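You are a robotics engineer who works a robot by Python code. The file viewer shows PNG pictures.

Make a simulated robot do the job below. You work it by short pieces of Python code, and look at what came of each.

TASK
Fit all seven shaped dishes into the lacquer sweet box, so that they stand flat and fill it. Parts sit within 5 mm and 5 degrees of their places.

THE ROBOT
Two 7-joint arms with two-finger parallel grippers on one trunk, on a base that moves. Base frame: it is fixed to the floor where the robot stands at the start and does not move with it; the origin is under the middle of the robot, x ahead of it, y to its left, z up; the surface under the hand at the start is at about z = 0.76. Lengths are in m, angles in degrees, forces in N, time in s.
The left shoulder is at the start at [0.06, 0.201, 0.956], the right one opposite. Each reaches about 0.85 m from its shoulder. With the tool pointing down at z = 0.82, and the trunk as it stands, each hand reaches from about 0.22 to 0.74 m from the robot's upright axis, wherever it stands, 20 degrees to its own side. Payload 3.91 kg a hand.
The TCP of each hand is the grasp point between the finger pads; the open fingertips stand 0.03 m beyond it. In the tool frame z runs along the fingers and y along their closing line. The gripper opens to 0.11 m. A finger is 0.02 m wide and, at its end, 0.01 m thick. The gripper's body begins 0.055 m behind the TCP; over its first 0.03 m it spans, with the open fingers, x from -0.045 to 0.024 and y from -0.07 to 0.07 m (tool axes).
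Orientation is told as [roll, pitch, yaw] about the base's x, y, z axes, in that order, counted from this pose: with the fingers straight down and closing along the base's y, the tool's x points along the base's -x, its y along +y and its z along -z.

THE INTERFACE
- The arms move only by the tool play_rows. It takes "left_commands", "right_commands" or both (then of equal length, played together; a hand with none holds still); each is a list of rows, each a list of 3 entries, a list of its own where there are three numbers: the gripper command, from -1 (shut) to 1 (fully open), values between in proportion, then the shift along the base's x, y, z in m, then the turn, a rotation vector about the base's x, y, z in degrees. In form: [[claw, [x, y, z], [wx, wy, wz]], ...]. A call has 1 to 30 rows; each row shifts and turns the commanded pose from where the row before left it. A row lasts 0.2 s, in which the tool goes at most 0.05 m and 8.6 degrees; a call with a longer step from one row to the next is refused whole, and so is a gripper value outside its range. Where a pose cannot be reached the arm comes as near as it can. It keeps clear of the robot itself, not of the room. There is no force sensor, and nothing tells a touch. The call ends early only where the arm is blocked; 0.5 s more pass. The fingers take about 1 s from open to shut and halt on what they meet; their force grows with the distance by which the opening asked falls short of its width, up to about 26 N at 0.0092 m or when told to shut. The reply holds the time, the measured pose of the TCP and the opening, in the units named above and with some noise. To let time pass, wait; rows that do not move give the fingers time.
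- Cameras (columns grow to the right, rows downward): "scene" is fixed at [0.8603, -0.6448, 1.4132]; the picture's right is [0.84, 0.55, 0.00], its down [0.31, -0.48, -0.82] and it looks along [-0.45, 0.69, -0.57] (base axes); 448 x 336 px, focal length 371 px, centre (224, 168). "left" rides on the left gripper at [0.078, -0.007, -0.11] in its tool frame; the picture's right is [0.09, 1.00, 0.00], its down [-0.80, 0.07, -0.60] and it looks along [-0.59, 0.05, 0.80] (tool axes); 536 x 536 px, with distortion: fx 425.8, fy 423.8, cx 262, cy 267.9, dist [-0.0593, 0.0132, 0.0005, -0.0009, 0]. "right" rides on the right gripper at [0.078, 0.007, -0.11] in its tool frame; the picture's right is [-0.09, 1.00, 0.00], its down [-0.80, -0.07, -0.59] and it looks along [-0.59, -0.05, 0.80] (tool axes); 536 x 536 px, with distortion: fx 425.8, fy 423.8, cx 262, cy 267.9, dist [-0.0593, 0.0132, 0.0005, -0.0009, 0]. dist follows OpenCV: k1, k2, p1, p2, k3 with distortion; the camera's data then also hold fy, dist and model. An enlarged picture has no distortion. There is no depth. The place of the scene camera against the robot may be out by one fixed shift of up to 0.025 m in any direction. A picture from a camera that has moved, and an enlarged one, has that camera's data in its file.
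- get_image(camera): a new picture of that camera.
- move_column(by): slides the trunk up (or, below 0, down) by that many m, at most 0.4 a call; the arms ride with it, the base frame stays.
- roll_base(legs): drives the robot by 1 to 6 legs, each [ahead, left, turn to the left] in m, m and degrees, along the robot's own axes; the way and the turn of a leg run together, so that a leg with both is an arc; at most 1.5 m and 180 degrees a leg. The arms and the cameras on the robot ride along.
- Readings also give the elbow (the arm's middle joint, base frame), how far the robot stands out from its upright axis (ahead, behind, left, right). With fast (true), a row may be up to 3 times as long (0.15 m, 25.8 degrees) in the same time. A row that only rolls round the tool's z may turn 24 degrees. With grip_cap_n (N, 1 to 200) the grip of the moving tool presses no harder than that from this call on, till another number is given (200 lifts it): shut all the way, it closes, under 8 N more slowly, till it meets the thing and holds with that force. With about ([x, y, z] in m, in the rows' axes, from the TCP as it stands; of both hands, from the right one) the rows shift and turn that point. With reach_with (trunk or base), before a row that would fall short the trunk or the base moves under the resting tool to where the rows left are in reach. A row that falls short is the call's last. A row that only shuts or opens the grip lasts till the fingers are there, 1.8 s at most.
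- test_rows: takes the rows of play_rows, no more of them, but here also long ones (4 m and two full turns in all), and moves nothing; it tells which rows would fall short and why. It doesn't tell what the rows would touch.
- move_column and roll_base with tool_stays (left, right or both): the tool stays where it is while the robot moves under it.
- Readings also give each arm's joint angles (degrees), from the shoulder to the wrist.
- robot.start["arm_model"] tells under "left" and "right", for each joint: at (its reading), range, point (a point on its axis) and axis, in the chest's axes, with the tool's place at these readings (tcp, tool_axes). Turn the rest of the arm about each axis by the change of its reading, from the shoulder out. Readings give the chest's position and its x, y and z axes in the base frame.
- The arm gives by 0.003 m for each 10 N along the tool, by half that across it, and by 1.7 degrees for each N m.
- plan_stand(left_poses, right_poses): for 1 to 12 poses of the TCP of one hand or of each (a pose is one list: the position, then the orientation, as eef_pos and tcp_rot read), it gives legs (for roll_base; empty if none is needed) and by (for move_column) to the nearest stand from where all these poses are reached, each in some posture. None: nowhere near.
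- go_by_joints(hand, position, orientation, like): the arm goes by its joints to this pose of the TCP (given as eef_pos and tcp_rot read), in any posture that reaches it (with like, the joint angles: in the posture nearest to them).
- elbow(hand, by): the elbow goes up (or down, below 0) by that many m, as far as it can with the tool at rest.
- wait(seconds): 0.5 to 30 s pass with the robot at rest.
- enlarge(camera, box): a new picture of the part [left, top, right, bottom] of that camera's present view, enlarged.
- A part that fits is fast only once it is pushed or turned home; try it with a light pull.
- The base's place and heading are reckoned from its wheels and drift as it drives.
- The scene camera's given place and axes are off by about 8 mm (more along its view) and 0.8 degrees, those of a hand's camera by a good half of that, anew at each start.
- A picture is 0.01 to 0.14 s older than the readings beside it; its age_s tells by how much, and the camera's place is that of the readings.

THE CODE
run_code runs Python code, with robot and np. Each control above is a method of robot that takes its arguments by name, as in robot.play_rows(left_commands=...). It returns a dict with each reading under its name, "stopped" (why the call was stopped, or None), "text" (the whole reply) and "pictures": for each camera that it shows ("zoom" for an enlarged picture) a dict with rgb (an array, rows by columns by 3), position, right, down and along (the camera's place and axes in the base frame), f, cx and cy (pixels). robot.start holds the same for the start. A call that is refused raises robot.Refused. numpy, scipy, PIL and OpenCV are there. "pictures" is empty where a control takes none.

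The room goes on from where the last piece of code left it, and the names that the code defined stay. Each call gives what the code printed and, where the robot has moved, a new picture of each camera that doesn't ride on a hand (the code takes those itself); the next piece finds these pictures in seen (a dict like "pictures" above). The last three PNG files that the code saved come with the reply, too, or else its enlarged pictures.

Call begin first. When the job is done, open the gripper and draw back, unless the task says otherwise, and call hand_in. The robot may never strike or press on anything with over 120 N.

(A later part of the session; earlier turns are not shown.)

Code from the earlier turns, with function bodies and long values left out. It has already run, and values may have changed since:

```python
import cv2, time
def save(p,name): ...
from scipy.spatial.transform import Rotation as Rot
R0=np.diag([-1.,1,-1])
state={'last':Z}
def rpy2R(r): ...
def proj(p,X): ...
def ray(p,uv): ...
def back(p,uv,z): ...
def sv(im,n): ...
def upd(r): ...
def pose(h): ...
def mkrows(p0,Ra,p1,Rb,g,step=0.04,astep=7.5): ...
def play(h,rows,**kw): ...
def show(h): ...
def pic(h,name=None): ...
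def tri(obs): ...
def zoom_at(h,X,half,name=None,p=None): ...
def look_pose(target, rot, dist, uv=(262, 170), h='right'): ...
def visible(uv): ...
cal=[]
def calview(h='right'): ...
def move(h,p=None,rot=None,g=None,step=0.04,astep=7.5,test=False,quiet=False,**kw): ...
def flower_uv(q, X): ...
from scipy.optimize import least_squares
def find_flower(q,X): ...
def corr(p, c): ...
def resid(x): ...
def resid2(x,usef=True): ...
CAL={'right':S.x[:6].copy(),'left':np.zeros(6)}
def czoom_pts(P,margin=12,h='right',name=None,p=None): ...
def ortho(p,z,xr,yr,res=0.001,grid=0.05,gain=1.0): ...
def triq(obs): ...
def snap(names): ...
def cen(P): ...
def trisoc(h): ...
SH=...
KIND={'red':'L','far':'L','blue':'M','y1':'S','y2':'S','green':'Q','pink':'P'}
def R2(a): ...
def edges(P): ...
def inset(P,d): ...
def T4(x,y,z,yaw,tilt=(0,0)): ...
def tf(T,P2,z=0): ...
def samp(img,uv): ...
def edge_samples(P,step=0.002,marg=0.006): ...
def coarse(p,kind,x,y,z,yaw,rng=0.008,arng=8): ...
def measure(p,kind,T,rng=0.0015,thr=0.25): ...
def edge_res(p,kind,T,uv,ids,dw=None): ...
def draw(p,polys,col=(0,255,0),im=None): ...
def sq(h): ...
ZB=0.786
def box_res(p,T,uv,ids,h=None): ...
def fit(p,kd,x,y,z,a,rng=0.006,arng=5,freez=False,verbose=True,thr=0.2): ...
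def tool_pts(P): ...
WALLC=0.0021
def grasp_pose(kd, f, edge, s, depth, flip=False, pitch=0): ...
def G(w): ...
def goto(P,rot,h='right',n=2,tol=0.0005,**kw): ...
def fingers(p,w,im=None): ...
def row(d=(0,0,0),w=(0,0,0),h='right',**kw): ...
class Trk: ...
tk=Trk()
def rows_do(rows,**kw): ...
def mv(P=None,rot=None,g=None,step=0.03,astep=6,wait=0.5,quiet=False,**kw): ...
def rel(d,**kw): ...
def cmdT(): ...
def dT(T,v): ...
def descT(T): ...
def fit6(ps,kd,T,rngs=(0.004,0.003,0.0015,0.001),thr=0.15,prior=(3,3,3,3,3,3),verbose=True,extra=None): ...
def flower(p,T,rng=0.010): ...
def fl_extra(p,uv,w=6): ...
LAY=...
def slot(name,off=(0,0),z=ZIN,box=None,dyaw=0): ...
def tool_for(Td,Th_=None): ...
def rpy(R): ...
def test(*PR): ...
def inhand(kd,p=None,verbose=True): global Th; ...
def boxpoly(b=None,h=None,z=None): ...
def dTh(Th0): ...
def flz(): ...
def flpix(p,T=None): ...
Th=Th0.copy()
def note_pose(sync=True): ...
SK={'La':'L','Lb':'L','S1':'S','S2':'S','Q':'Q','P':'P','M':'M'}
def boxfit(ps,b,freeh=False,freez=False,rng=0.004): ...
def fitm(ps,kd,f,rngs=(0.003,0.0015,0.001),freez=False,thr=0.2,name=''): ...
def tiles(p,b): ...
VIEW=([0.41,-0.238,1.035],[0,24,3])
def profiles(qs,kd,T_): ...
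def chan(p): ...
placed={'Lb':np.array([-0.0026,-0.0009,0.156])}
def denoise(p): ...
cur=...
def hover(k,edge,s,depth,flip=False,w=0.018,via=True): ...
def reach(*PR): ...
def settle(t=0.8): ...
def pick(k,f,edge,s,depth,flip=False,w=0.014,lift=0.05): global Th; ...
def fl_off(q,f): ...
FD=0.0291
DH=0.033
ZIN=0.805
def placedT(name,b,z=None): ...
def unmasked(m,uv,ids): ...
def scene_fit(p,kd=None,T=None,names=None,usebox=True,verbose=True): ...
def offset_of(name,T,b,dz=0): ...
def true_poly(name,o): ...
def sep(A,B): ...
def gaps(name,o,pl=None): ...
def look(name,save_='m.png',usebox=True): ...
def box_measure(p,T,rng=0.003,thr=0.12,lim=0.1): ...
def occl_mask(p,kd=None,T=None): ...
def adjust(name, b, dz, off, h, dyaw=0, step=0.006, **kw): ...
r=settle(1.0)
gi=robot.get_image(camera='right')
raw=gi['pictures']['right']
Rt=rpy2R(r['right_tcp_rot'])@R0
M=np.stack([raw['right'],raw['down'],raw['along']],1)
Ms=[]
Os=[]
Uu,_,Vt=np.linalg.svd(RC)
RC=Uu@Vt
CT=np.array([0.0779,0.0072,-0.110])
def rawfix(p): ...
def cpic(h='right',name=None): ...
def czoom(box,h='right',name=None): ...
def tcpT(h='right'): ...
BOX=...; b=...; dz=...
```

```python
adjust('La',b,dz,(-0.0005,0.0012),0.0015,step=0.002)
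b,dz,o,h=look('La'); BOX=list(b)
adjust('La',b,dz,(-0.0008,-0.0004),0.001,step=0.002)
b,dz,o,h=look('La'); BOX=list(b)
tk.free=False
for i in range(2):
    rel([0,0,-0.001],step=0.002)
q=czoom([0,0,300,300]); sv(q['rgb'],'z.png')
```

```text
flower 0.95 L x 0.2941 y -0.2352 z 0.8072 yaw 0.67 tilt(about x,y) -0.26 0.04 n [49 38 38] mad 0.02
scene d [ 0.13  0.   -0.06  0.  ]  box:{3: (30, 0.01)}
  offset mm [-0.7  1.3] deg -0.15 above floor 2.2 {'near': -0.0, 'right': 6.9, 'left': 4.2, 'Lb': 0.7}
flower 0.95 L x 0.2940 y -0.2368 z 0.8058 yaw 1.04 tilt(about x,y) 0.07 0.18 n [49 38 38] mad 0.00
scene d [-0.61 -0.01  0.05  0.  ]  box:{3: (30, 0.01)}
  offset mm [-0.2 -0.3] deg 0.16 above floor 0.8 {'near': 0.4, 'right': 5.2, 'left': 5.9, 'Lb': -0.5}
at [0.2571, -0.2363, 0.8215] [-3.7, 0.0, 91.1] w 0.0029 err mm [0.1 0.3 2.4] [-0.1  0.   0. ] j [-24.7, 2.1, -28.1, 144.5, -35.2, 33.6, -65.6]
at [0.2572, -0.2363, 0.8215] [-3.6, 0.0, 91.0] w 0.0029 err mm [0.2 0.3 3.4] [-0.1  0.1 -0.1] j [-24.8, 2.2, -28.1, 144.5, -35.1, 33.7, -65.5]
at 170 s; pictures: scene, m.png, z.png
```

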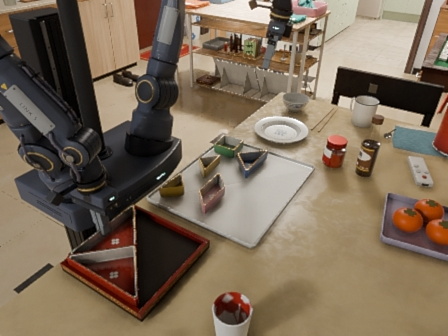

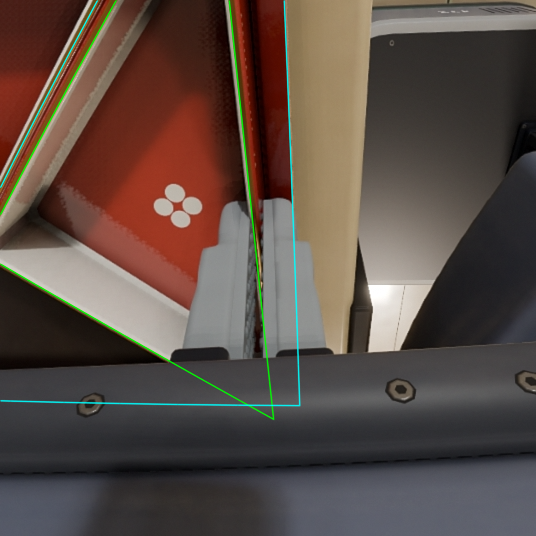

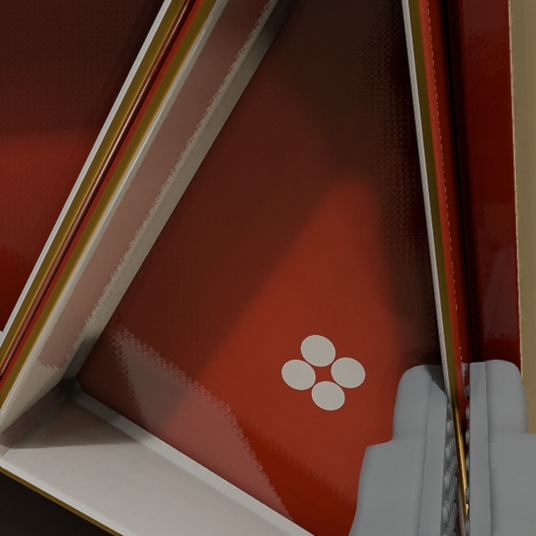

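```python
def release(up=0.0015,w=0.012):
    rel([0,0,up],step=0.002,quiet=True)
    mv(g=G(w),wait=0.8,quiet=True)
    rel([0,0,0.035],step=0.008,quiet=True); tk.free=True
    rel([0,0,0.05],quiet=True,wait=0)
def survey(new=None,o=None,move_=True):
    global BOX
    if new: placed[new]=np.array(o)
    if move_: mv(*VIEW,g=1.0,wait=0.8,quiet=True)
    p=cpic(); ts=tiles(p,BOX)
    b,_=boxfit(ts,BOX); b,zb=boxfit(ts,b,freez=True); BOX=list(b); dz=zb-ZB
    im=draw(p,[boxpoly(b,z=zb)])
    for n in placed:
        T=placedT(n,b); f=[T[0,3],T[1,3],ZIN+dz,LAY[n][1]+b[2]+placed[n][2]]
        f=fitm2(ts,SK[n],f,n)
        o,_=offset_of(n,T4(*f),b); placed[n]=o; im=draw(p,[tf(T4(*f),inset(SH[SK[n]],0.0026))],im=im)
    for n in placed: print(n,(placed[n][:2]*1000).round(1),placed[n][2].round(2),gaps(n,placed[n]))
    sv(im,'m.png'); sv(np.vstack([np.hstack([ts[0]['rgb'],ts[1]['rgb']]),np.hstack([ts[2]['rgb'],ts[3]['rgb']])]),'t.png')
    return p,ts
def fitm2(ts,kd,f,n):
    import io,contextlib
    with contextlib.redirect_stdout(io.StringIO()): f=fitm(ts,kd,f,rngs=(0.002,0.0015))
    return fitm(ts,kd,f,rngs=(0.001,0.0008),freez=True,name=n)
release()
p,ts=survey('La',[-0.0004,-0.0003,0.1])
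```

```text
box [0.3658, -0.2343, 0.6096, 0.786, 0.1205] [117 113 104 117] [0.21, 0.53, 0.79, 0.57]
box [0.3658, -0.234, 0.7772, 0.7878, 0.1205] [116 113 104 117] [0.01, 0.05, -0.03, 0.04]
Lb L x 0.3646 y -0.3086 z 0.8062 yaw 91.14 n [104  74  69] res [0.0, 0.0, 0.0]
La L x 0.2916 y -0.2356 z 0.8063 yaw 1.16 n [104  71  69] res [-0.01, 0.0, 0.0]
Lb [-2.2 -1.2] 0.36 {'near': 3.5, 'far': 7.6, 'right': -1.0, 'La': 0.3}
La [-0.9 -0.6] 0.39 {'near': -0.7, 'right': 4.7, 'left': 6.4, 'Lb': 0.3}
at 181 s; pictures: scene, m.png, t.png
```

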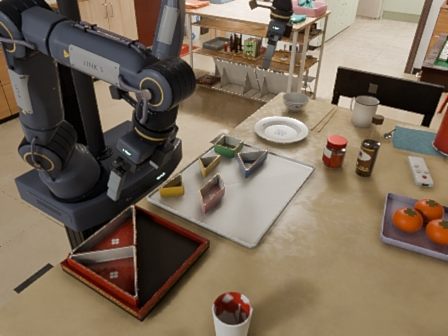

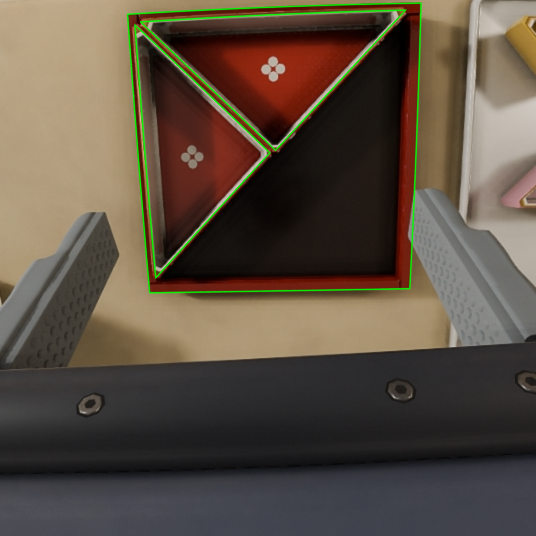

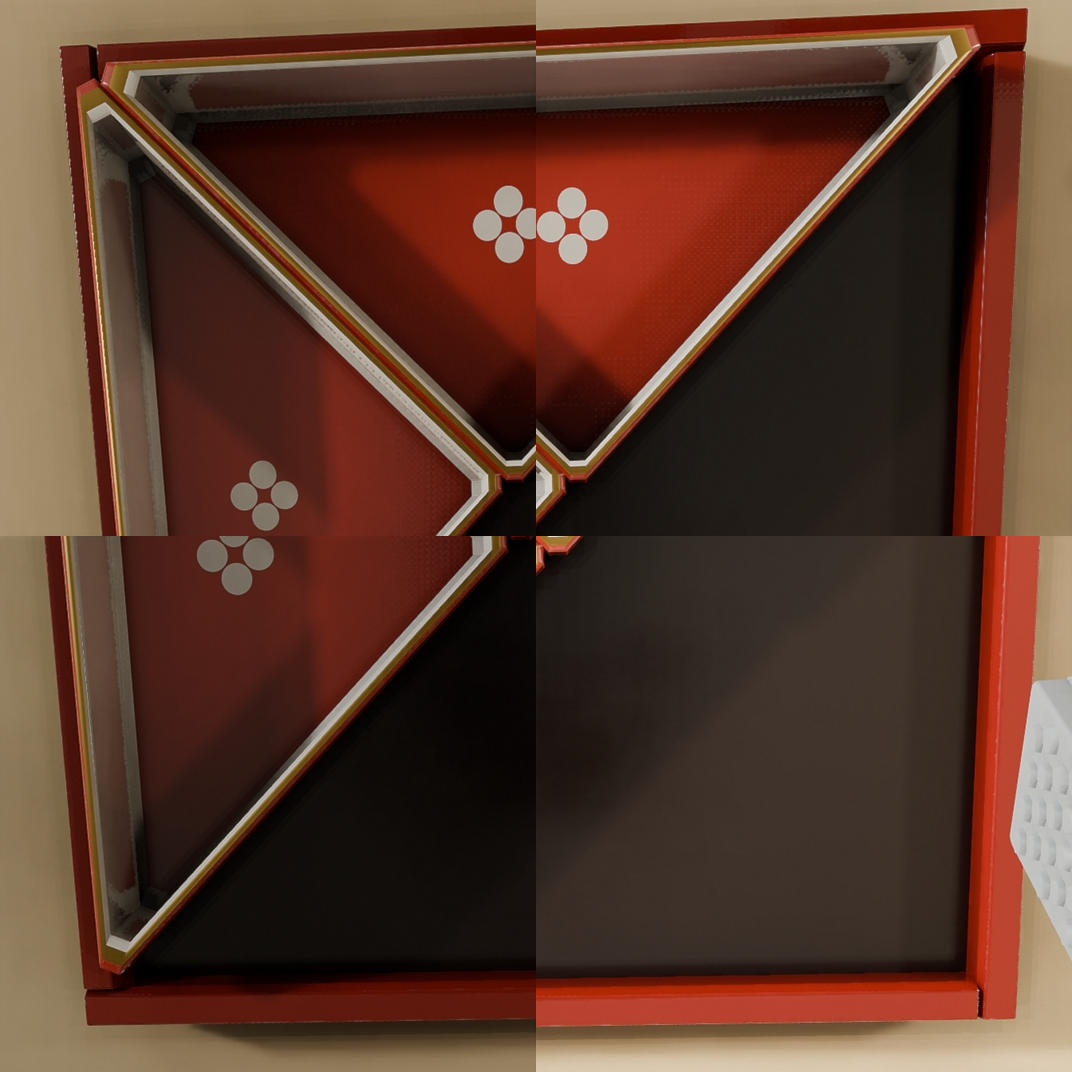

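```python
WI=0.1108
P,rot=grasp_pose('S',cur['y1'],0,0,0.0145); print(P,rot)
ok=reach((P+[0,0,0.12],rot),(P,rot),(P+[0,0,0.07],rot),([0.315,-0.127,0.88],[0,0,0]),([0.315,-0.127,0.82],[0,0,0]))
if ok: f=hover('y1',0,0,0.0145)
```

```text
[0.26347809 0.01010901 0.8135    ] [0, 0, np.float64(87.85000000000002)]
every row is in reach
grasp [0.2635 0.0101 0.8135] [ 0.   0.  87.9]
at [0.2643, 0.0087, 0.8384] [0.1, 0.1, 87.8] w 0.0186 err mm [ 0.8 -1.4 -1.6] [-0.1  0.1 -0.1] j [-48.9, 30.3, -0.8, 124.2, -19.4, 42.2, -23.3]
S x 0.2794 y 0.0105 z 0.7980 yaw -2.27 n [43 29  0] res [-0.03, 0.03, None]
shift [-0.25  0.98  0.   -0.12]
at 187 s; pictures: scene, m.png
```

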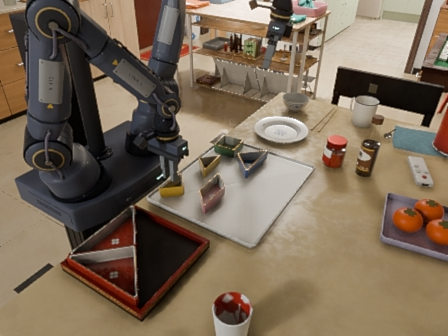

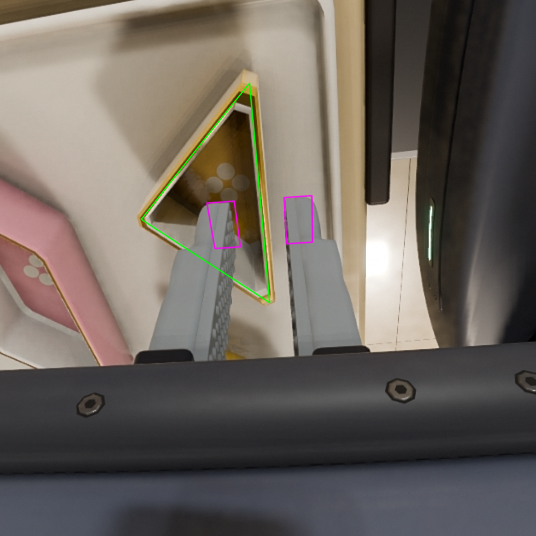

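```python
HP={'prior':(1,1,0.7,1.5,1.5,1.5),'flower':True}
def inhand(kd,p=None,verbose=True):
    global Th
    p=p or cpic(); Tt=tcpT(); T=Tt@Th
    ex=None;sc=0
    if HP['flower']:
        uv,sc=flower(p,T,0.006); ex=fl_extra(p,uv) if sc>0.8 else None
    m=occl_mask(p); T0=Tt@HP.get('Th0',Th); v=np.r_[(T[:3,3]-T0[:3,3])*1000,Rot.from_matrix(T[:3,:3]@T0[:3,:3].T).as_rotvec(degrees=True)]
    for r_ in (0.003,0.002,0.0012,0.001):
        uv,ids=unmasked(m,*measure(p,kd,dT(T0,v),r_,0.1))
        def f(v):
            T_=dT(T0,v); r=[edge_res(p,kd,T_,uv,ids),v/np.array(HP['prior'])*0.3]
            if ex: r.append(ex(T_))
            return np.concatenate(r)
        Sx=least_squares(f,v,loss='soft_l1',f_scale=0.2); v=Sx.x
    T=dT(T0,v); e=Sx.fun[:len(ids)]
    if verbose: print('fl %.2f'%sc,kd,descT(T),'n',np.bincount(ids,minlength=len(SH[kd])),'mad %.2f'%np.median(abs(e)),'v',v.round(1))
    Th=np.linalg.inv(Tt)@T
    return p,T
def pick(k,f,edge,s,depth,flip=False,w=0.014,lift=0.05):
    global Th
    kd=KIND[k]; P,rot=grasp_pose(kd,f,edge,s,depth,flip)
    mv(P+[0,0,depth+0.008],rot,g=G(w),step=0.01,quiet=True)
    mv(P,rot,step=0.008)
    pa=cpic(); f=fit(pa,kd,*f,0,thr=0.1); HP['Th0']=Th=np.linalg.inv(tcpT())@T4(*f)
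    mv(g=-1,wait=0.6)
    pb,T=inhand(kd)
    rel([0,0,lift],step=0.01)
    pc,T=inhand(kd)
    sv(np.hstack([pa['rgb'],draw(pc,[tf(T,inset(SH[kd],0.0026))])]),'m.png')
    return T
f[2]=0.797
T=pick('y1',f,0,0,0.0145)
```

```text
at [0.2637, 0.0102, 0.8134] [0.0, 0.0, 87.8] w 0.0134 err mm [ 0.5 -0.9  0.9] [0.  0.  0.1] j [-49.0, 34.5, -1.9, 125.4, -21.1, 36.9, -21.6]
S x 0.2796 y 0.0098 z 0.7970 yaw -2.35 n [43 29  0] res [0.0, -0.0, None]
at [0.2624, 0.0116, 0.8139] [0.0, 0.1, 87.8] w 0.0027 err mm [-0.9  0.6  1.3] [-0.1  0.   0.1] j [-49.0, 34.5, -1.9, 125.3, -21.1, 37.1, -21.7]
fl 0.54 S x 0.2803 y 0.0094 z 0.7977 yaw -2.45 tilt(about x,y) 0.93 -1.11 n [11 29 10] mad 0.06 v [ 0.8 -0.5  0.5  1.  -1.  -0. ]
at [0.263, 0.0111, 0.8617] [0.1, 0.1, 87.8] w 0.0027 err mm [-0.2  0.  -1.1] [-0.1  0.1  0.1] j [-49.0, 27.0, 0.6, 122.6, -18.1, 47.4, -23.9]
fl 0.56 S x 0.2803 y 0.0094 z 0.8475 yaw -2.47 tilt(about x,y) 0.89 -0.88 n [11 29 10] mad 0.06 v [ 0.8 -0.5  0.5  1.  -1.  -0.1]
at 193 s; pictures: scene, m.png
```

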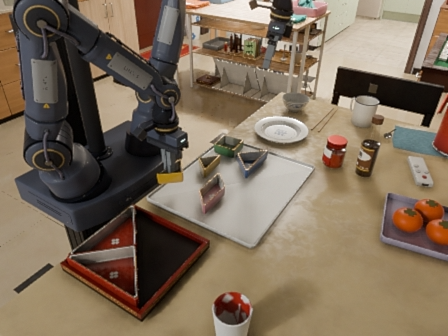

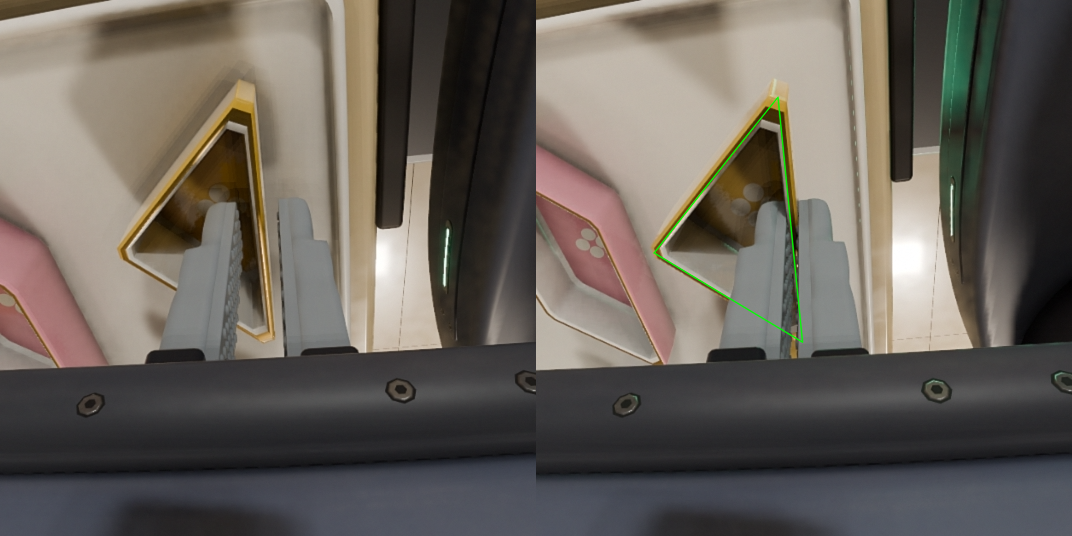

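```python
HP['prior']=(2,2,1.5,0.4,0.4,1.5); HP['flower']=False
p,T=inhand('S')
rel([0.02,0,0.03],quiet=True,wait=0)
mv(*tool_for(slot('S1',(0.005,-0.0015),0.875)),step=0.025,astep=6)
mv(*tool_for(slot('S1',(0.005,-0.0015),ZIN+DH+0.005)),step=0.012)
b,dz,o,h=look('S1')
```

```text
fl 0.00 S x 0.2801 y 0.0090 z 0.8486 yaw -2.31 tilt(about x,y) -0.05 0.08 n [11 29 10] mad 0.05 v [ 0.6 -0.9  1.6  0.  -0.   0. ]
at [0.3173, -0.1283, 0.8898] [-0.2, 0.2, 1.1] w 0.0027 err mm [ 1.5 -0.8  0.8] [-0.2  0.1  0.2] j [-43.8, 12.2, -21.2, 125.1, -18.0, 52.9, 33.8]
at [0.3167, -0.1278, 0.8582] [-0.2, 0.2, 1.1] w 0.0027 err mm [ 0.9 -0.3  1.2] [-0.2  0.1  0.2] j [-44.1, 17.0, -24.3, 127.7, -17.1, 45.2, 32.2]
fl 0.00 S x 0.3152 y -0.1447 z 0.8427 yaw -88.93 tilt(about x,y) -0.20 0.13 n [11 29 10] mad 0.01 v [-0.4 -0.7  1.1  0.  -0.1  0.1]
scene d [ 0.37 -1.88 -0.    1.2 ]  Lb:{1: (23, 0.0), 2: (5, 0.01)} La:{0: (36, -0.1), 1: (9, -0.01), 2: (67, -0.01)} box:{2: (33, 0.09), 3: (24, 0.6)}
  offset mm [5.2 0.2] deg 0.30 above floor 36.5 {'left': 0.7, 'La': 6.0}
at 199 s; pictures: scene, m.png
```

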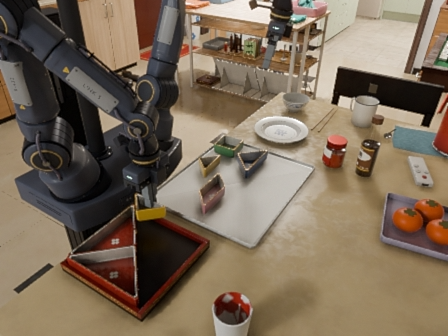

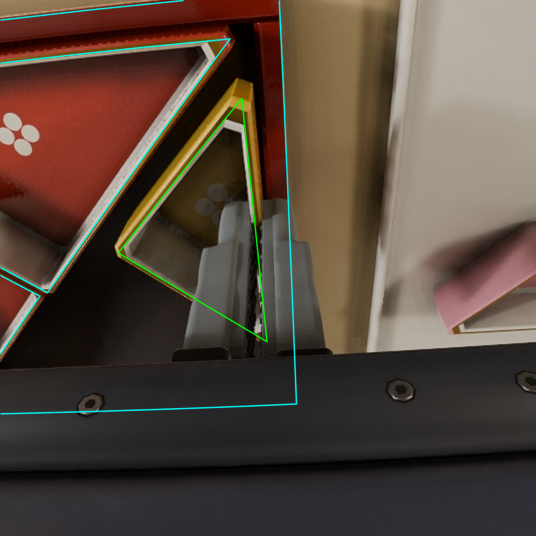

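```python
def steps(name,seq,b,dz):
    global BOX
    for off,hh in seq:
        BOX=list(b)
        adjust(name,b,dz,off,hh,step=0.004 if hh>0.004 else 0.002)
        b,dz,o,h=look(name)
        if tk.log[-1][2]>0.0035 or abs(h-hh)>0.002: print('CHECK',np.round(tk.log[-1],4)); break
    BOX=list(b)
    return b,dz,o,h
b,dz,o,h=steps('S1',[((0.005,-0.0015),0.034),((0.005,-0.0015),0.016),((0.005,-0.0015),0.003),((0.001,0.0003),0.002),((-0.0012,0.0008),0.0015)],b,dz)
```

```text
fl 0.00 S x 0.3151 y -0.1461 z 0.8399 yaw -89.45 tilt(about x,y) -0.00 -0.37 n [11 29 10] mad 0.01 v [-0.5 -0.7  0.9 -0.  -0.1  0.1]
scene d [ 0.39 -0.03 -0.01  1.22]  Lb:{1: (24, -0.0), 2: (4, 0.08)} La:{0: (36, -0.09), 1: (9, -0.03), 2: (67, -0.01)} box:{2: (32, 0.0), 3: (26, 0.71)}
  offset mm [ 4.7 -1.3] deg -0.21 above floor 33.6 {'left': 2.3, 'La': 4.4}
fl 0.00 S x 0.3108 y -0.1460 z 0.8264 yaw -89.54 tilt(about x,y) -0.22 -0.02 n [10 29 11] mad 0.00 v [-5.  -0.6  5.1  0.  -0.1  0. ]
scene d [ 1.13 -0.47  0.01  1.83]  Lb:{1: (12, -0.01)} La:{0: (31, -0.16), 1: (4, -0.02), 2: (67, -0.01)} box:{2: (27, 0.01), 3: (36, 0.74)}
  offset mm [-0.7 -0.6] deg -0.32 above floor 19.6 {'near': 5.3, 'left': 1.5, 'La': 1.1}
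CHECK [ 2.000e-04  1.800e-03 -9.000e-04 -4.693e-01 -8.390e-02 -2.228e-01]
at 202 s; pictures: scene, m.png
```

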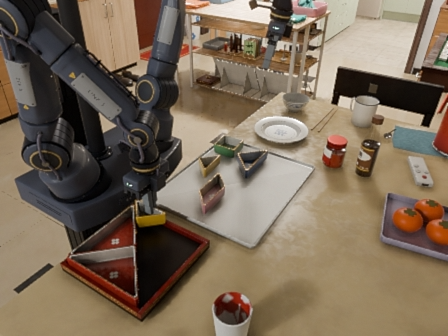

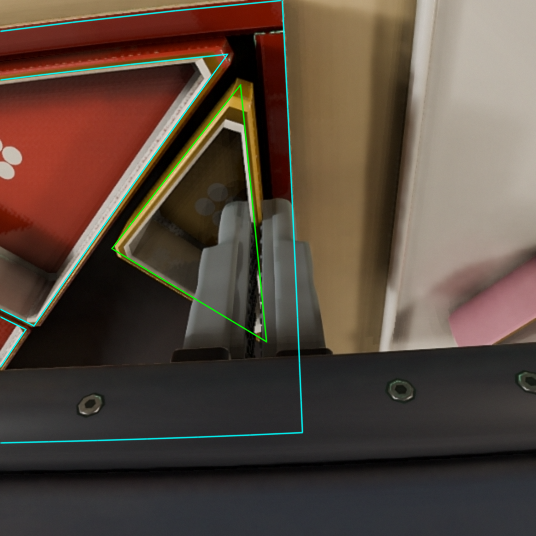

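```python
def inhand(kd,p=None,verbose=True,rngs=(0.002,0.0012,0.001)):
    global Th
    p=p or cpic(); Tt=tcpT(); T=Tt@Th
    ex=None;sc=0
    if HP['flower']:
        uv,sc=flower(p,T,0.006); ex=fl_extra(p,uv) if sc>0.8 else None
    m=occl_mask(p); T0=Tt@HP.get('Th0',Th); v=np.r_[(T[:3,3]-T0[:3,3])*1000,Rot.from_matrix(T[:3,:3]@T0[:3,:3].T).as_rotvec(degrees=True)]
    for r_ in rngs:
        uv,ids=unmasked(m,*measure(p,kd,dT(T0,v),r_,0.1))
        def f(v):
            T_=dT(T0,v); r=[edge_res(p,kd,T_,uv,ids),v/np.array(HP['prior'])*0.3]
            if ex: r.append(ex(T_))
            return np.concatenate(r)
        Sx=least_squares(f,v,loss='soft_l1',f_scale=0.2); v=Sx.x
    T=dT(T0,v); e=Sx.fun[:len(ids)]
    if verbose: print('fl %.2f'%sc,kd,descT(T),'n',np.bincount(ids,minlength=len(SH[kd])),'mad %.2f'%np.median(abs(e)),'v',v.round(1))
    Th=np.linalg.inv(Tt)@T
    return p,T
def look(name,save_='m.png',usebox=True):
    kd=SK[name]; p=cpic(); T=tcpT()@Th
    uv,ids=unmasked(occl_mask(p),*measure(p,kd,T,0.001,0.1)); e=edge_res(p,kd,T,uv,ids)
    print('hold',{int(i):(int((ids==i).sum()),round(float(np.median(e[ids==i])),2)) for i in set(ids)},descT(T))
    b,dz=scene_fit(p,kd,T,usebox=usebox); o,h=offset_of(name,T,b,dz)
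    print('  offset mm',(o[:2]*1000).round(1),'deg %.2f'%o[2],'above floor %.1f'%(h*1000),gaps(name,o),'err',(tk.log[-1][:3]*1000).round(1))
    im=draw(p,[tf(T,inset(SH[kd],0.0026))]); im=draw(p,[boxpoly(b,z=ZB+dz)]+[tf(placedT(n,b,ZIN+dz),inset(SH[SK[n]],0.0026)) for n in placed],(0,255,255),im)
    sv(im,save_); return b,dz,o,h
p=cpic(); Tt=tcpT(); Th=np.linalg.inv(Tt)@dT(Tt@HP['Th0'],[-0.5,-0.7,1.0,0,0,0.1])
p,T=inhand('S',rngs=(0.001,0.001))
ZIN=0.806; ZB=0.787
b,dz,o,h=look('S1')
b,dz,o,h=steps('S1',[((0.005,-0.0015),0.003),((0.001,0.0003),0.002),((-0.0012,0.0008),0.0015)],b,dz)
```

```text
fl 0.00 S x 0.3154 y -0.1463 z 0.8221 yaw -89.48 tilt(about x,y) -0.21 0.02 n [11 29 10] mad 0.01 v [-0.5 -0.8  0.8  0.  -0.1  0.1]
hold {0: (11, -0.0), 1: (29, -0.0), 2: (10, -0.0)} x 0.3154 y -0.1463 z 0.8221 yaw -89.48 tilt(about x,y) -0.21 0.02
scene d [0.01 0.   0.   0.83]  Lb:{1: (12, -0.01)} La:{0: (31, -0.17), 1: (4, -0.04), 2: (67, -0.02)} box:{2: (27, 0.01), 3: (36, 0.73)}
  offset mm [ 3.9 -0.9] deg -0.26 above floor 15.3 {'left': 1.9, 'La': 4.1} err [ 0.2  1.8 -0.9]
hold {0: (11, -0.0), 1: (29, -0.0), 2: (10, -0.05)} x 0.3166 y -0.1466 z 0.8098 yaw -88.98 tilt(about x,y) 0.17 0.30
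scene d [-1.05  0.1   0.01  2.97]  La:{0: (28, -0.06), 2: (68, 0.01)} box:{2: (25, -0.09), 3: (24, 0.62)}
  offset mm [ 6.1 -1.4] deg 0.23 above floor 0.8 {'left': 2.4, 'La': 5.5} err [ 0.8  1.7 -0. ]
CHECK [ 0.0008  0.0017 -0.     -0.1296  0.1476  0.0437]
at 205 s; pictures: scene, m.png
```

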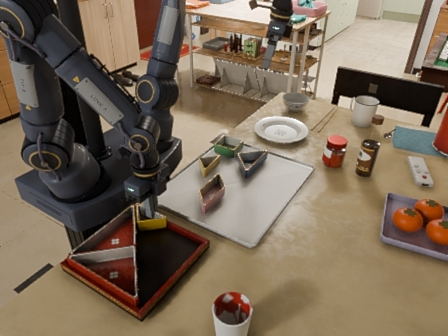

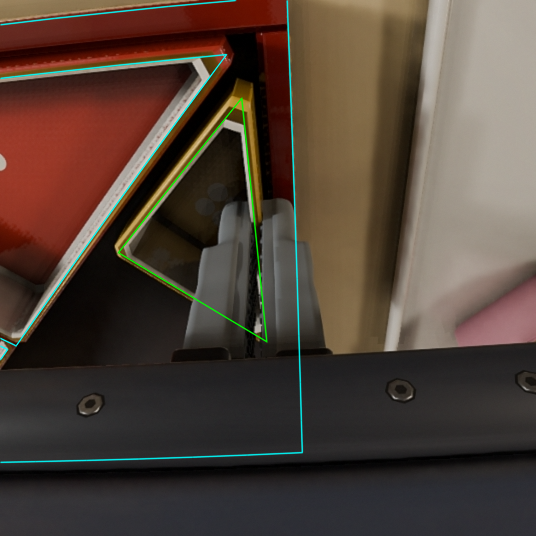

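```python
ZIN=0.806; ZB=0.7865
def scene_fit(p,kd=None,T=None,names=None,usebox=True,verbose=True):
    m=occl_mask(p,kd,T); v=np.zeros(3); names=list(placed) if names is None else names
    def B(v): return [BOX[0]+v[0]/1000,BOX[1]+v[1]/1000,BOX[2]+v[2]]
    for r_ in (0.0025,0.0015,0.001):
        b=B(v); O=[(n,)+unmasked(m,*measure(p,SK[n],placedT(n,b),r_,0.15)) for n in names]; O=[o for o in O if len(o[1])]
        ub,ib=unmasked(m,*box_measure(p,T4(b[0],b[1],ZB,b[2]),r_+0.0005)) if usebox else ([],[])
        def f(v):
            b=B(v); r=[edge_res(p,SK[n],placedT(n,b),uv,ids) for n,uv,ids in O]
            if len(ub): r.append(box_res(p,T4(b[0],b[1],ZB,b[2]),ub,ib))
            return np.concatenate(r+[v/np.array([2,2,0.3])*0.5])
        Sx=least_squares(f,v,loss='soft_l1',f_scale=0.4); v=Sx.x
    b=B(v)
    if verbose:
        s=''
        for n,uv,ids in O:
            e=edge_res(p,SK[n],placedT(n,b),uv,ids); s+=' %s:'%n+str({int(i):(int((ids==i).sum()),round(float(np.median(e[ids==i])),2)) for i in set(ids) if (ids==i).sum()>3})
        if len(ub):
            e=box_res(p,T4(b[0],b[1],ZB,b[2]),ub,ib); s+=' box:'+str({int(i):(int((ib==i).sum()),round(float(np.median(e[ib==i])),2)) for i in set(ib) if (ib==i).sum()>3})
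        print('scene d',v.round(2),s)
    return b,0.0
b,dz,o,h=look('S1')
b,dz,o,h=steps('S1',[((0.001,0.0003),0.002),((-0.0012,0.0008),0.0015)],b,dz)
q=czoom([80,30,330,280]); sv(q['rgb'],'z.png')
```

```text
hold {0: (11, -0.0), 1: (28, -0.0), 2: (10, -0.05)} x 0.3166 y -0.1466 z 0.8098 yaw -88.98 tilt(about x,y) 0.17 0.30
scene d [ 0.13  0.04 -0.04]  Lb:{} La:{0: (28, -0.32), 2: (67, 0.01)} box:{2: (25, -0.01), 3: (22, 0.68)}
  offset mm [ 5.9 -1.4] deg 0.27 above floor 3.8 {'left': 2.4, 'La': 5.3} err [ 0.8  1.7 -0. ]
hold {0: (11, -0.0), 1: (28, -0.0), 2: (10, -0.2)} x 0.3118 y -0.1449 z 0.8081 yaw -89.07 tilt(about x,y) -0.08 -0.29
scene d [-0.29  0.86  0.  ]  Lb:{} La:{0: (28, -0.49), 2: (67, -0.0)} box:{2: (23, -0.09), 3: (37, 0.5)}
  offset mm [ 1.5 -0.5] deg 0.18 above floor 2.1 {'near': 7.3, 'left': 1.6, 'La': 2.8} err [0.5 0.4 0.4]
hold {0: (11, -0.1), 1: (29, 0.1), 2: (10, 0.1)} x 0.3091 y -0.1436 z 0.8074 yaw -89.47 tilt(about x,y) 0.12 -0.29
scene d [ 0.87 -0.03 -0.11]  La:{0: (28, -0.11), 2: (41, -0.1)} box:{2: (21, 0.07)}
  offset mm [-2.3  0.8] deg -0.11 above floor 1.4 {'near': 3.6, 'left': 0.3, 'La': 1.0} err [-0.4 -0.  -0.8]
at 207 s; pictures: scene, m.png, z.png
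```

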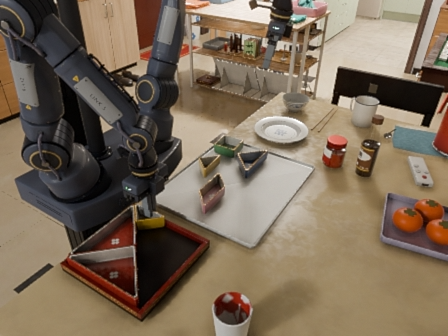

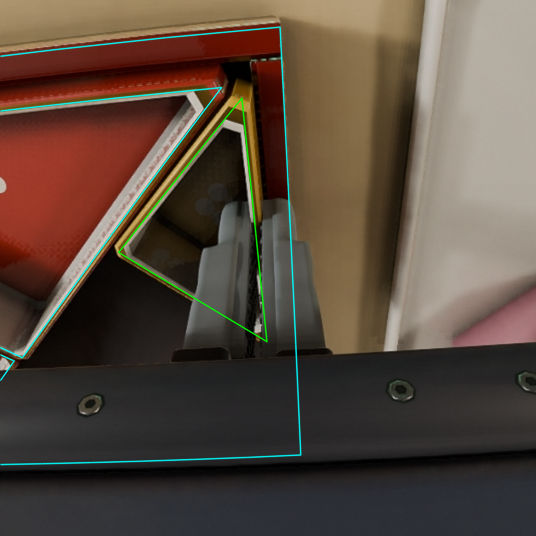

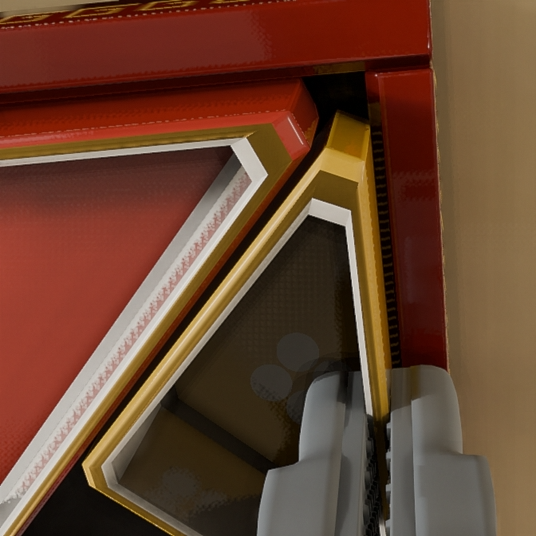

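```python
def setdown(h):
    tk.free=False
    rel([0,0,-h-0.0005],step=0.001,quiet=True); z0=state['last']['right_eef_pos'][2]
    rel([0,0,-0.001],step=0.001,quiet=True); z1=state['last']['right_eef_pos'][2]
    print('setdown',z0,z1,'cmd',tk.p[2].round(4))
setdown(h)
release(0.0012)
p,ts=survey('S1',o)
```

```text
setdown 0.82 0.8209 cmd 0.8194
box [0.3669, -0.2353, 0.7713, 0.7865, 0.1205] [117 113 118 116] [0.1, 0.14, 0.08, 0.08]
box [0.3669, -0.2353, 0.7726, 0.7868, 0.1205] [117 113 118 116] [-0.0, 0.04, -0.04, 0.05]
Lb L x 0.3657 y -0.3099 z 0.8051 yaw 91.11 n [105  72  68] res [0.0, 0.0, 0.0]
La L x 0.2927 y -0.2370 z 0.8053 yaw 1.15 n [104  70  69] res [0.0, -0.01, 0.01]
S1 S x 0.3079 y -0.1432 z 0.8061 yaw 270.98 n [42 28 29] res [-0.01, -0.01, 0.0]
Lb [-2.2 -1.3] 0.34 {'near': 3.8, 'far': 7.9, 'right': -0.7, 'La': 0.2}
La [-0.9 -0.7] 0.38 {'near': -0.4, 'right': 5.0, 'left': 6.8, 'Lb': 0.2, 'S1': 1.1}
S1 [-2.8  1.2] 0.21 {'near': 3.0, 'left': -0.2, 'La': 1.1}
at 217 s; pictures: scene, m.png, t.png
```

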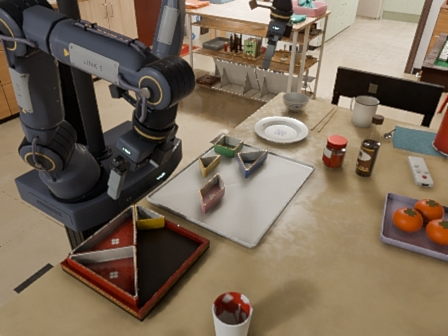

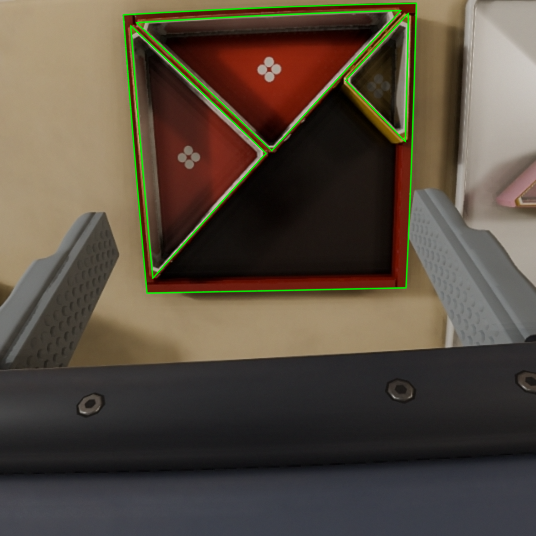

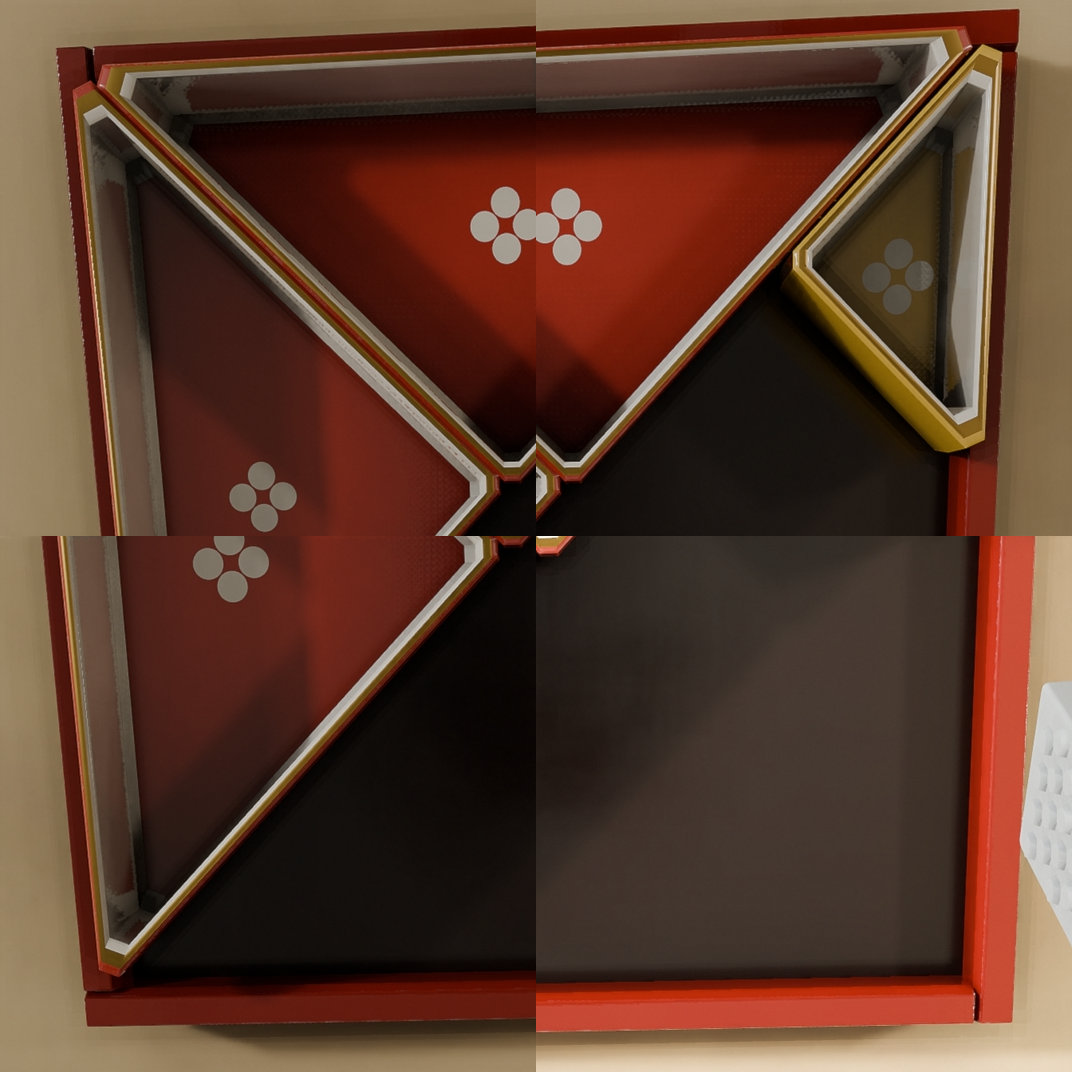

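```python
ZT=0.798
P,rot=grasp_pose('P',cur['pink'],0,-0.003,0.021); print(P,rot)
ok=reach((P+[0,0,0.12],rot),(P,rot),(P+[0,0,0.07],rot),([0.424,-0.26,0.88],[0,0,90]),([0.424,-0.26,0.815],[0,0,90]))
if ok: f=hover('pink',0,-0.003,0.021)
```

```text
[0.35906524 0.04888946 0.807     ] [0, 0, np.float64(90.69999999999999)]
every row is in reach
grasp [0.3591 0.0489 0.807 ] [ 0.   0.  90.7]
at [0.3596, 0.0515, 0.8403] [0.1, 0.2, 90.7] w 0.0178 err mm [0.5 2.6 0.3] [-0.2  0.1 -0. ] j [-44.5, 41.1, -3.6, 103.9, -16.6, 49.8, -36.8]
P x 0.3842 y 0.0440 z 0.7980 yaw 0.65 n [46 27 45 13] res [0.01, -0.01, 0.01, 0.19]
shift [-0.28 -2.19  0.   -0.05]
at 223 s; pictures: scene, m.png
```

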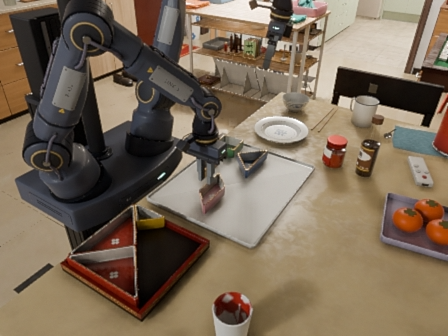

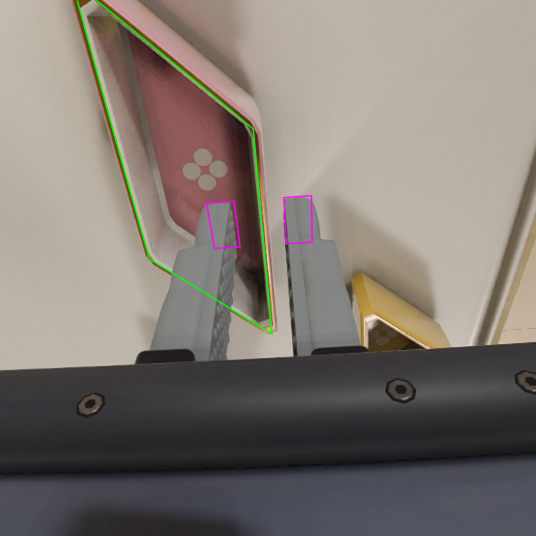

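```python
def pick(k,f,edge,s,depth,flip=False,w=0.014,lift=0.05,prior=(2,2,1.5,1.5,1.5,1.5),fl=True):
    global Th
    kd=KIND[k]; P,rot=grasp_pose(kd,f,edge,s,depth,flip)
    mv(P+[0,0,depth+0.008],rot,g=G(w),step=0.01,quiet=True)
    mv(P,rot,step=0.008)
    pa=cpic(); f=fit(pa,kd,*f,0,thr=0.1); HP['Th0']=Th=np.linalg.inv(tcpT())@T4(*f)
    HP['prior']=(2,2,1.5,0.1,0.1,1.5); HP['flower']=fl
    inhand(kd,pa,rngs=(0.001,0.001)); HP['Th0']=Th.copy(); HP['prior']=prior
    mv(g=-1,wait=0.6)
    pb,T=inhand(kd)
    rel([0,0,lift],step=0.01)
    pc,T=inhand(kd)
    sv(np.hstack([pa['rgb'],draw(pc,[tf(T,inset(SH[kd],0.0026))])]),'m.png')
    return T
T=pick('pink',f,0,-0.003,0.021)
```

```text
at [0.3602, 0.047, 0.8069] [0.2, 0.2, 90.7] w 0.0138 err mm [ 1.4  0.3 -0.1] [-0.2  0.2  0.1] j [-43.5, 44.7, -4.3, 105.7, -17.7, 44.4, -36.3]
P x 0.3837 y 0.0452 z 0.7980 yaw 0.60 n [37 30 45  8] res [0.0, -0.01, -0.01, 0.21]
fl 0.77 P x 0.3836 y 0.0452 z 0.7981 yaw 0.59 tilt(about x,y) -0.01 -0.00 n [35 29 45  0] mad 0.00 v [-0.  -0.   0.1 -0.  -0.  -0. ]
at [0.3607, 0.0472, 0.8088] [-0.2, 0.1, 90.6] w 0.0031 err mm [1.7 0.4 1.8] [-0.1 -0.2 -0.1] j [-43.7, 44.5, -4.4, 106.0, -17.9, 43.9, -36.1]
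fl 0.90 P x 0.3849 y 0.0450 z 0.7989 yaw 0.28 tilt(about x,y) -1.04 0.04 n [ 0 29 45  5] mad 0.00 v [ 0.9 -0.2  0.4 -1.1  0.4 -0.3]
at [0.3587, 0.0476, 0.8569] [-0.2, 0.1, 90.6] w 0.003 err mm [-0.5  0.8 -0.3] [-0.1 -0.2 -0. ] j [-44.4, 38.6, -3.0, 104.0, -16.6, 52.0, -36.9]
fl 0.88 P x 0.3852 y 0.0453 z 0.8481 yaw -0.37 tilt(about x,y) -2.15 2.03 n [ 0 30 45  5] mad 0.09 v [ 1.3 -0.  -0.3 -2.3  2.4 -0.9]
at 230 s; pictures: scene, m.png
```

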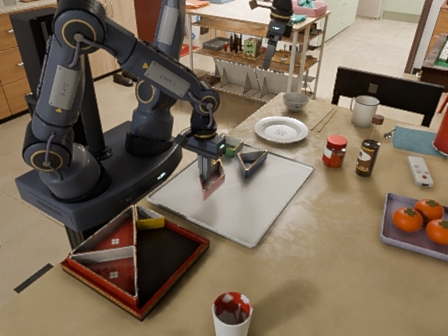

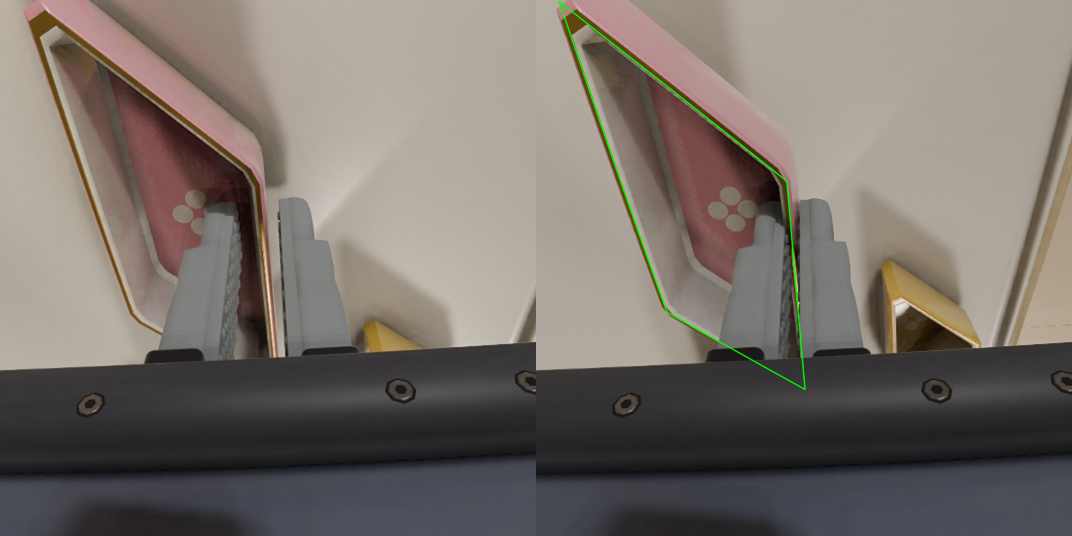

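```python
q=czoom([0,0,340,340]); Tt=tcpT()
for fl_,pr in ((False,(2,2,1.5,0.3,3,0.5)),(True,(2,2,1.5,0.3,3,0.5)),(False,(2,2,1.5,2,3,2))):
    Th=np.linalg.inv(Tt)@dT(Tt@HP['Th0'],[1,0,-0.3,0,1.5,0]); HP['flower']=fl_; HP['prior']=pr
    p,T=inhand('P',q,rngs=(0.0015,0.001,0.001)); uv,sc=flower(q,T,0.005); print(uv-proj(q,T[:3,3]-FD*T[:3,2]),sc)
im=draw(q,[tf(T,inset(SH['P'],0.0026))]); cv2.drawMarker(im,tuple(proj(q,T[:3,3]-FD*T[:3,2]).round().astype(int).tolist()),(0,255,0),cv2.MARKER_CROSS,9); sv(im,'z.png')
```

```text
fl 0.00 P x 0.3861 y 0.0455 z 0.8464 yaw 0.71 tilt(about x,y) 0.03 2.82 n [ 0 30 45  6] mad 0.01 v [ 2.3  0.2 -2.  -0.1  3.2  0.1]
[ 1.25040527 -1.42735657] 0.910577118396759
fl 0.89 P x 0.3862 y 0.0450 z 0.8469 yaw 0.64 tilt(about x,y) -0.23 3.93 n [ 0 29 45  6] mad 0.05 v [ 2.3 -0.3 -1.5 -0.3  4.3  0.1]
[0. 0.] 0.9078208804130554
fl 0.00 P x 0.3857 y 0.0456 z 0.8470 yaw 0.09 tilt(about x,y) -1.13 2.12 n [ 0 30 45  6] mad 0.01 v [ 1.8  0.3 -1.4 -1.2  2.5 -0.5]
[ 1.39980571 -0.73878883] 0.9091325402259827
at 230 s; pictures: z.png
```

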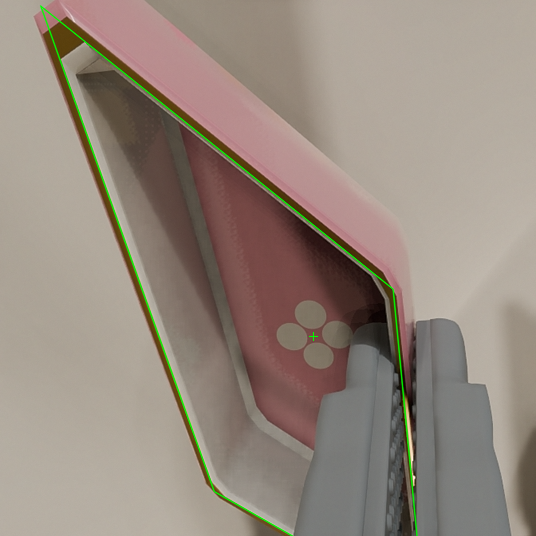

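```python
def held_pts(p,kd,T,r_,m):
    uv,ids=measure(p,kd,T,r_,0.1)
    d=ray(p,uv); n=T[:3,2]; X=p['position']+d*(((T[:3,3]-p['position'])@n)/(d@n))[:,None]
    Tt=tcpT(); Xt=(X-Tt[:3,3])@Tt[:3,:3]
    k=np.clip(np.round(uv).astype(int),0,535); ok=(m[k[:,1],k[:,0]]==0)|((Xt[:,0]>0.004)&(abs(Xt[:,1])<0.005))
    return uv[ok],ids[ok]
def inhand(kd,p=None,verbose=True,rngs=(0.002,0.0012,0.001)):
    global Th
    p=p or cpic(); Tt=tcpT(); T=Tt@Th
    ex=None;sc=0
    if HP['flower']:
        uv,sc=flower(p,T,0.006); ex=fl_extra(p,uv,1) if sc>0.8 else None
    m=occl_mask(p); T0=Tt@HP.get('Th0',Th); v=np.r_[(T[:3,3]-T0[:3,3])*1000,Rot.from_matrix(T[:3,:3]@T0[:3,:3].T).as_rotvec(degrees=True)]
    for r_ in rngs:
        uv,ids=held_pts(p,kd,dT(T0,v),r_,m)
        def f(v):
            T_=dT(T0,v); r=[edge_res(p,kd,T_,uv,ids),v/np.array(HP['prior'])*0.1]
            if ex: r.append(ex(T_))
            return np.concatenate(r)
        Sx=least_squares(f,v,loss='soft_l1',f_scale=0.2); v=Sx.x
    T=dT(T0,v); e=Sx.fun[:len(ids)]
    if verbose: print('fl %.2f'%sc,kd,descT(T),{int(i):(int((ids==i).sum()),round(float(np.median(e[ids==i])),2)) for i in set(ids)},'v',v.round(1))
    Th=np.linalg.inv(Tt)@T
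    return p,T
for fl_,pr in ((False,(2,2,1.5,2,3,2)),(True,(2,2,1.5,2,3,2)),(True,(2,2,1.5,0.3,3,0.5))):
    Th=np.linalg.inv(Tt)@dT(Tt@HP['Th0'],[1.5,0,-1,0,2,0]); HP['flower']=fl_; HP['prior']=pr
    p,T=inhand('P',q,rngs=(0.0015,0.001,0.001)); uv,sc=flower(q,T,0.005); print(uv-proj(q,T[:3,3]-FD*T[:3,2]),sc)
    a,b_,t,n=edges(inset(SH['P'],WALLC))[0]; print('  wall in tool',((tf(Th,np.array([a,b_])))*1000).round(1).tolist())
```

```text
fl 0.00 P x 0.3863 y 0.0454 z 0.8462 yaw 0.92 tilt(about x,y) 0.37 3.07 {0: (9, 0.01), 1: (30, 0.01), 2: (45, -0.0), 3: (6, -0.0)} v [ 2.4  0.1 -2.2  0.3  3.4  0.3]
[ 1.24258435 -1.43125621] 0.9105119109153748
  wall in tool [[-75.6, -1.4, 8.9], [28.5, -1.9, 9.9]]
fl 0.90 P x 0.3862 y 0.0453 z 0.8466 yaw 0.85 tilt(about x,y) 0.21 3.61 {0: (9, 0.0), 1: (29, 0.01), 2: (45, 0.0), 3: (6, 0.09)} v [ 2.4 -0.1 -1.8  0.1  4.   0.3]
[ 0.48972666 -1.39406146] 0.9081488251686096
  wall in tool [[-75.4, -1.4, 8.5], [28.7, -1.8, 9.2]]
fl 0.90 P x 0.3862 y 0.0452 z 0.8466 yaw 0.83 tilt(about x,y) 0.17 3.64 {0: (9, -0.0), 1: (29, -0.0), 2: (45, 0.0), 3: (6, 0.03)} v [ 2.4 -0.1 -1.8  0.1  4.   0.3]
[-0.26627239 -1.36313103] 0.9073069095611572
  wall in tool [[-75.4, -1.4, 8.5], [28.7, -1.8, 9.1]]
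at 230 s; pictures: none, as the robot has not moved
```

```python
rel([0,0,0.03],quiet=True,wait=0)
mv(*tool_for(slot('P',(-0.002,0.005),0.878)),step=0.025,astep=6)
mv(*tool_for(slot('P',(-0.002,0.005),ZIN+DH+0.006)),step=0.012)
b,dz,o,h=look('P')
```

```text
at [0.4184, -0.253, 0.8856] [-3.7, 0.5, 90.6] w 0.003 err mm [-1.6  2.  -1.2] [-0.2  0.1  0.1] j [-10.7, 15.7, -12.9, 110.0, -21.6, 52.0, -79.8]
at [0.4189, -0.2533, 0.8533] [-3.7, 0.5, 90.6] w 0.003 err mm [-1.1  1.7 -0.5] [-0.2  0.1  0.1] j [-11.1, 19.6, -15.9, 112.2, -21.1, 45.4, -80.5]
hold {1: (30, 0.1), 2: (45, 0.1), 3: (5, 0.1)} x 0.4476 y -0.2565 z 0.8449 yaw 0.84 tilt(about x,y) -0.19 0.14
scene d [ 0.56  0.39 -0.02]  Lb:{1: (60, 0.0), 2: (27, 0.1)} La:{1: (26, 0.1), 2: (42, 0.02)}
  offset mm [-2.7  4.9] deg 0.09 above floor 38.9 {'far': 3.8, 'Lb': 4.4} err [-1.1  1.7 -0.5]
at 237 s; pictures: scene, m.png
```

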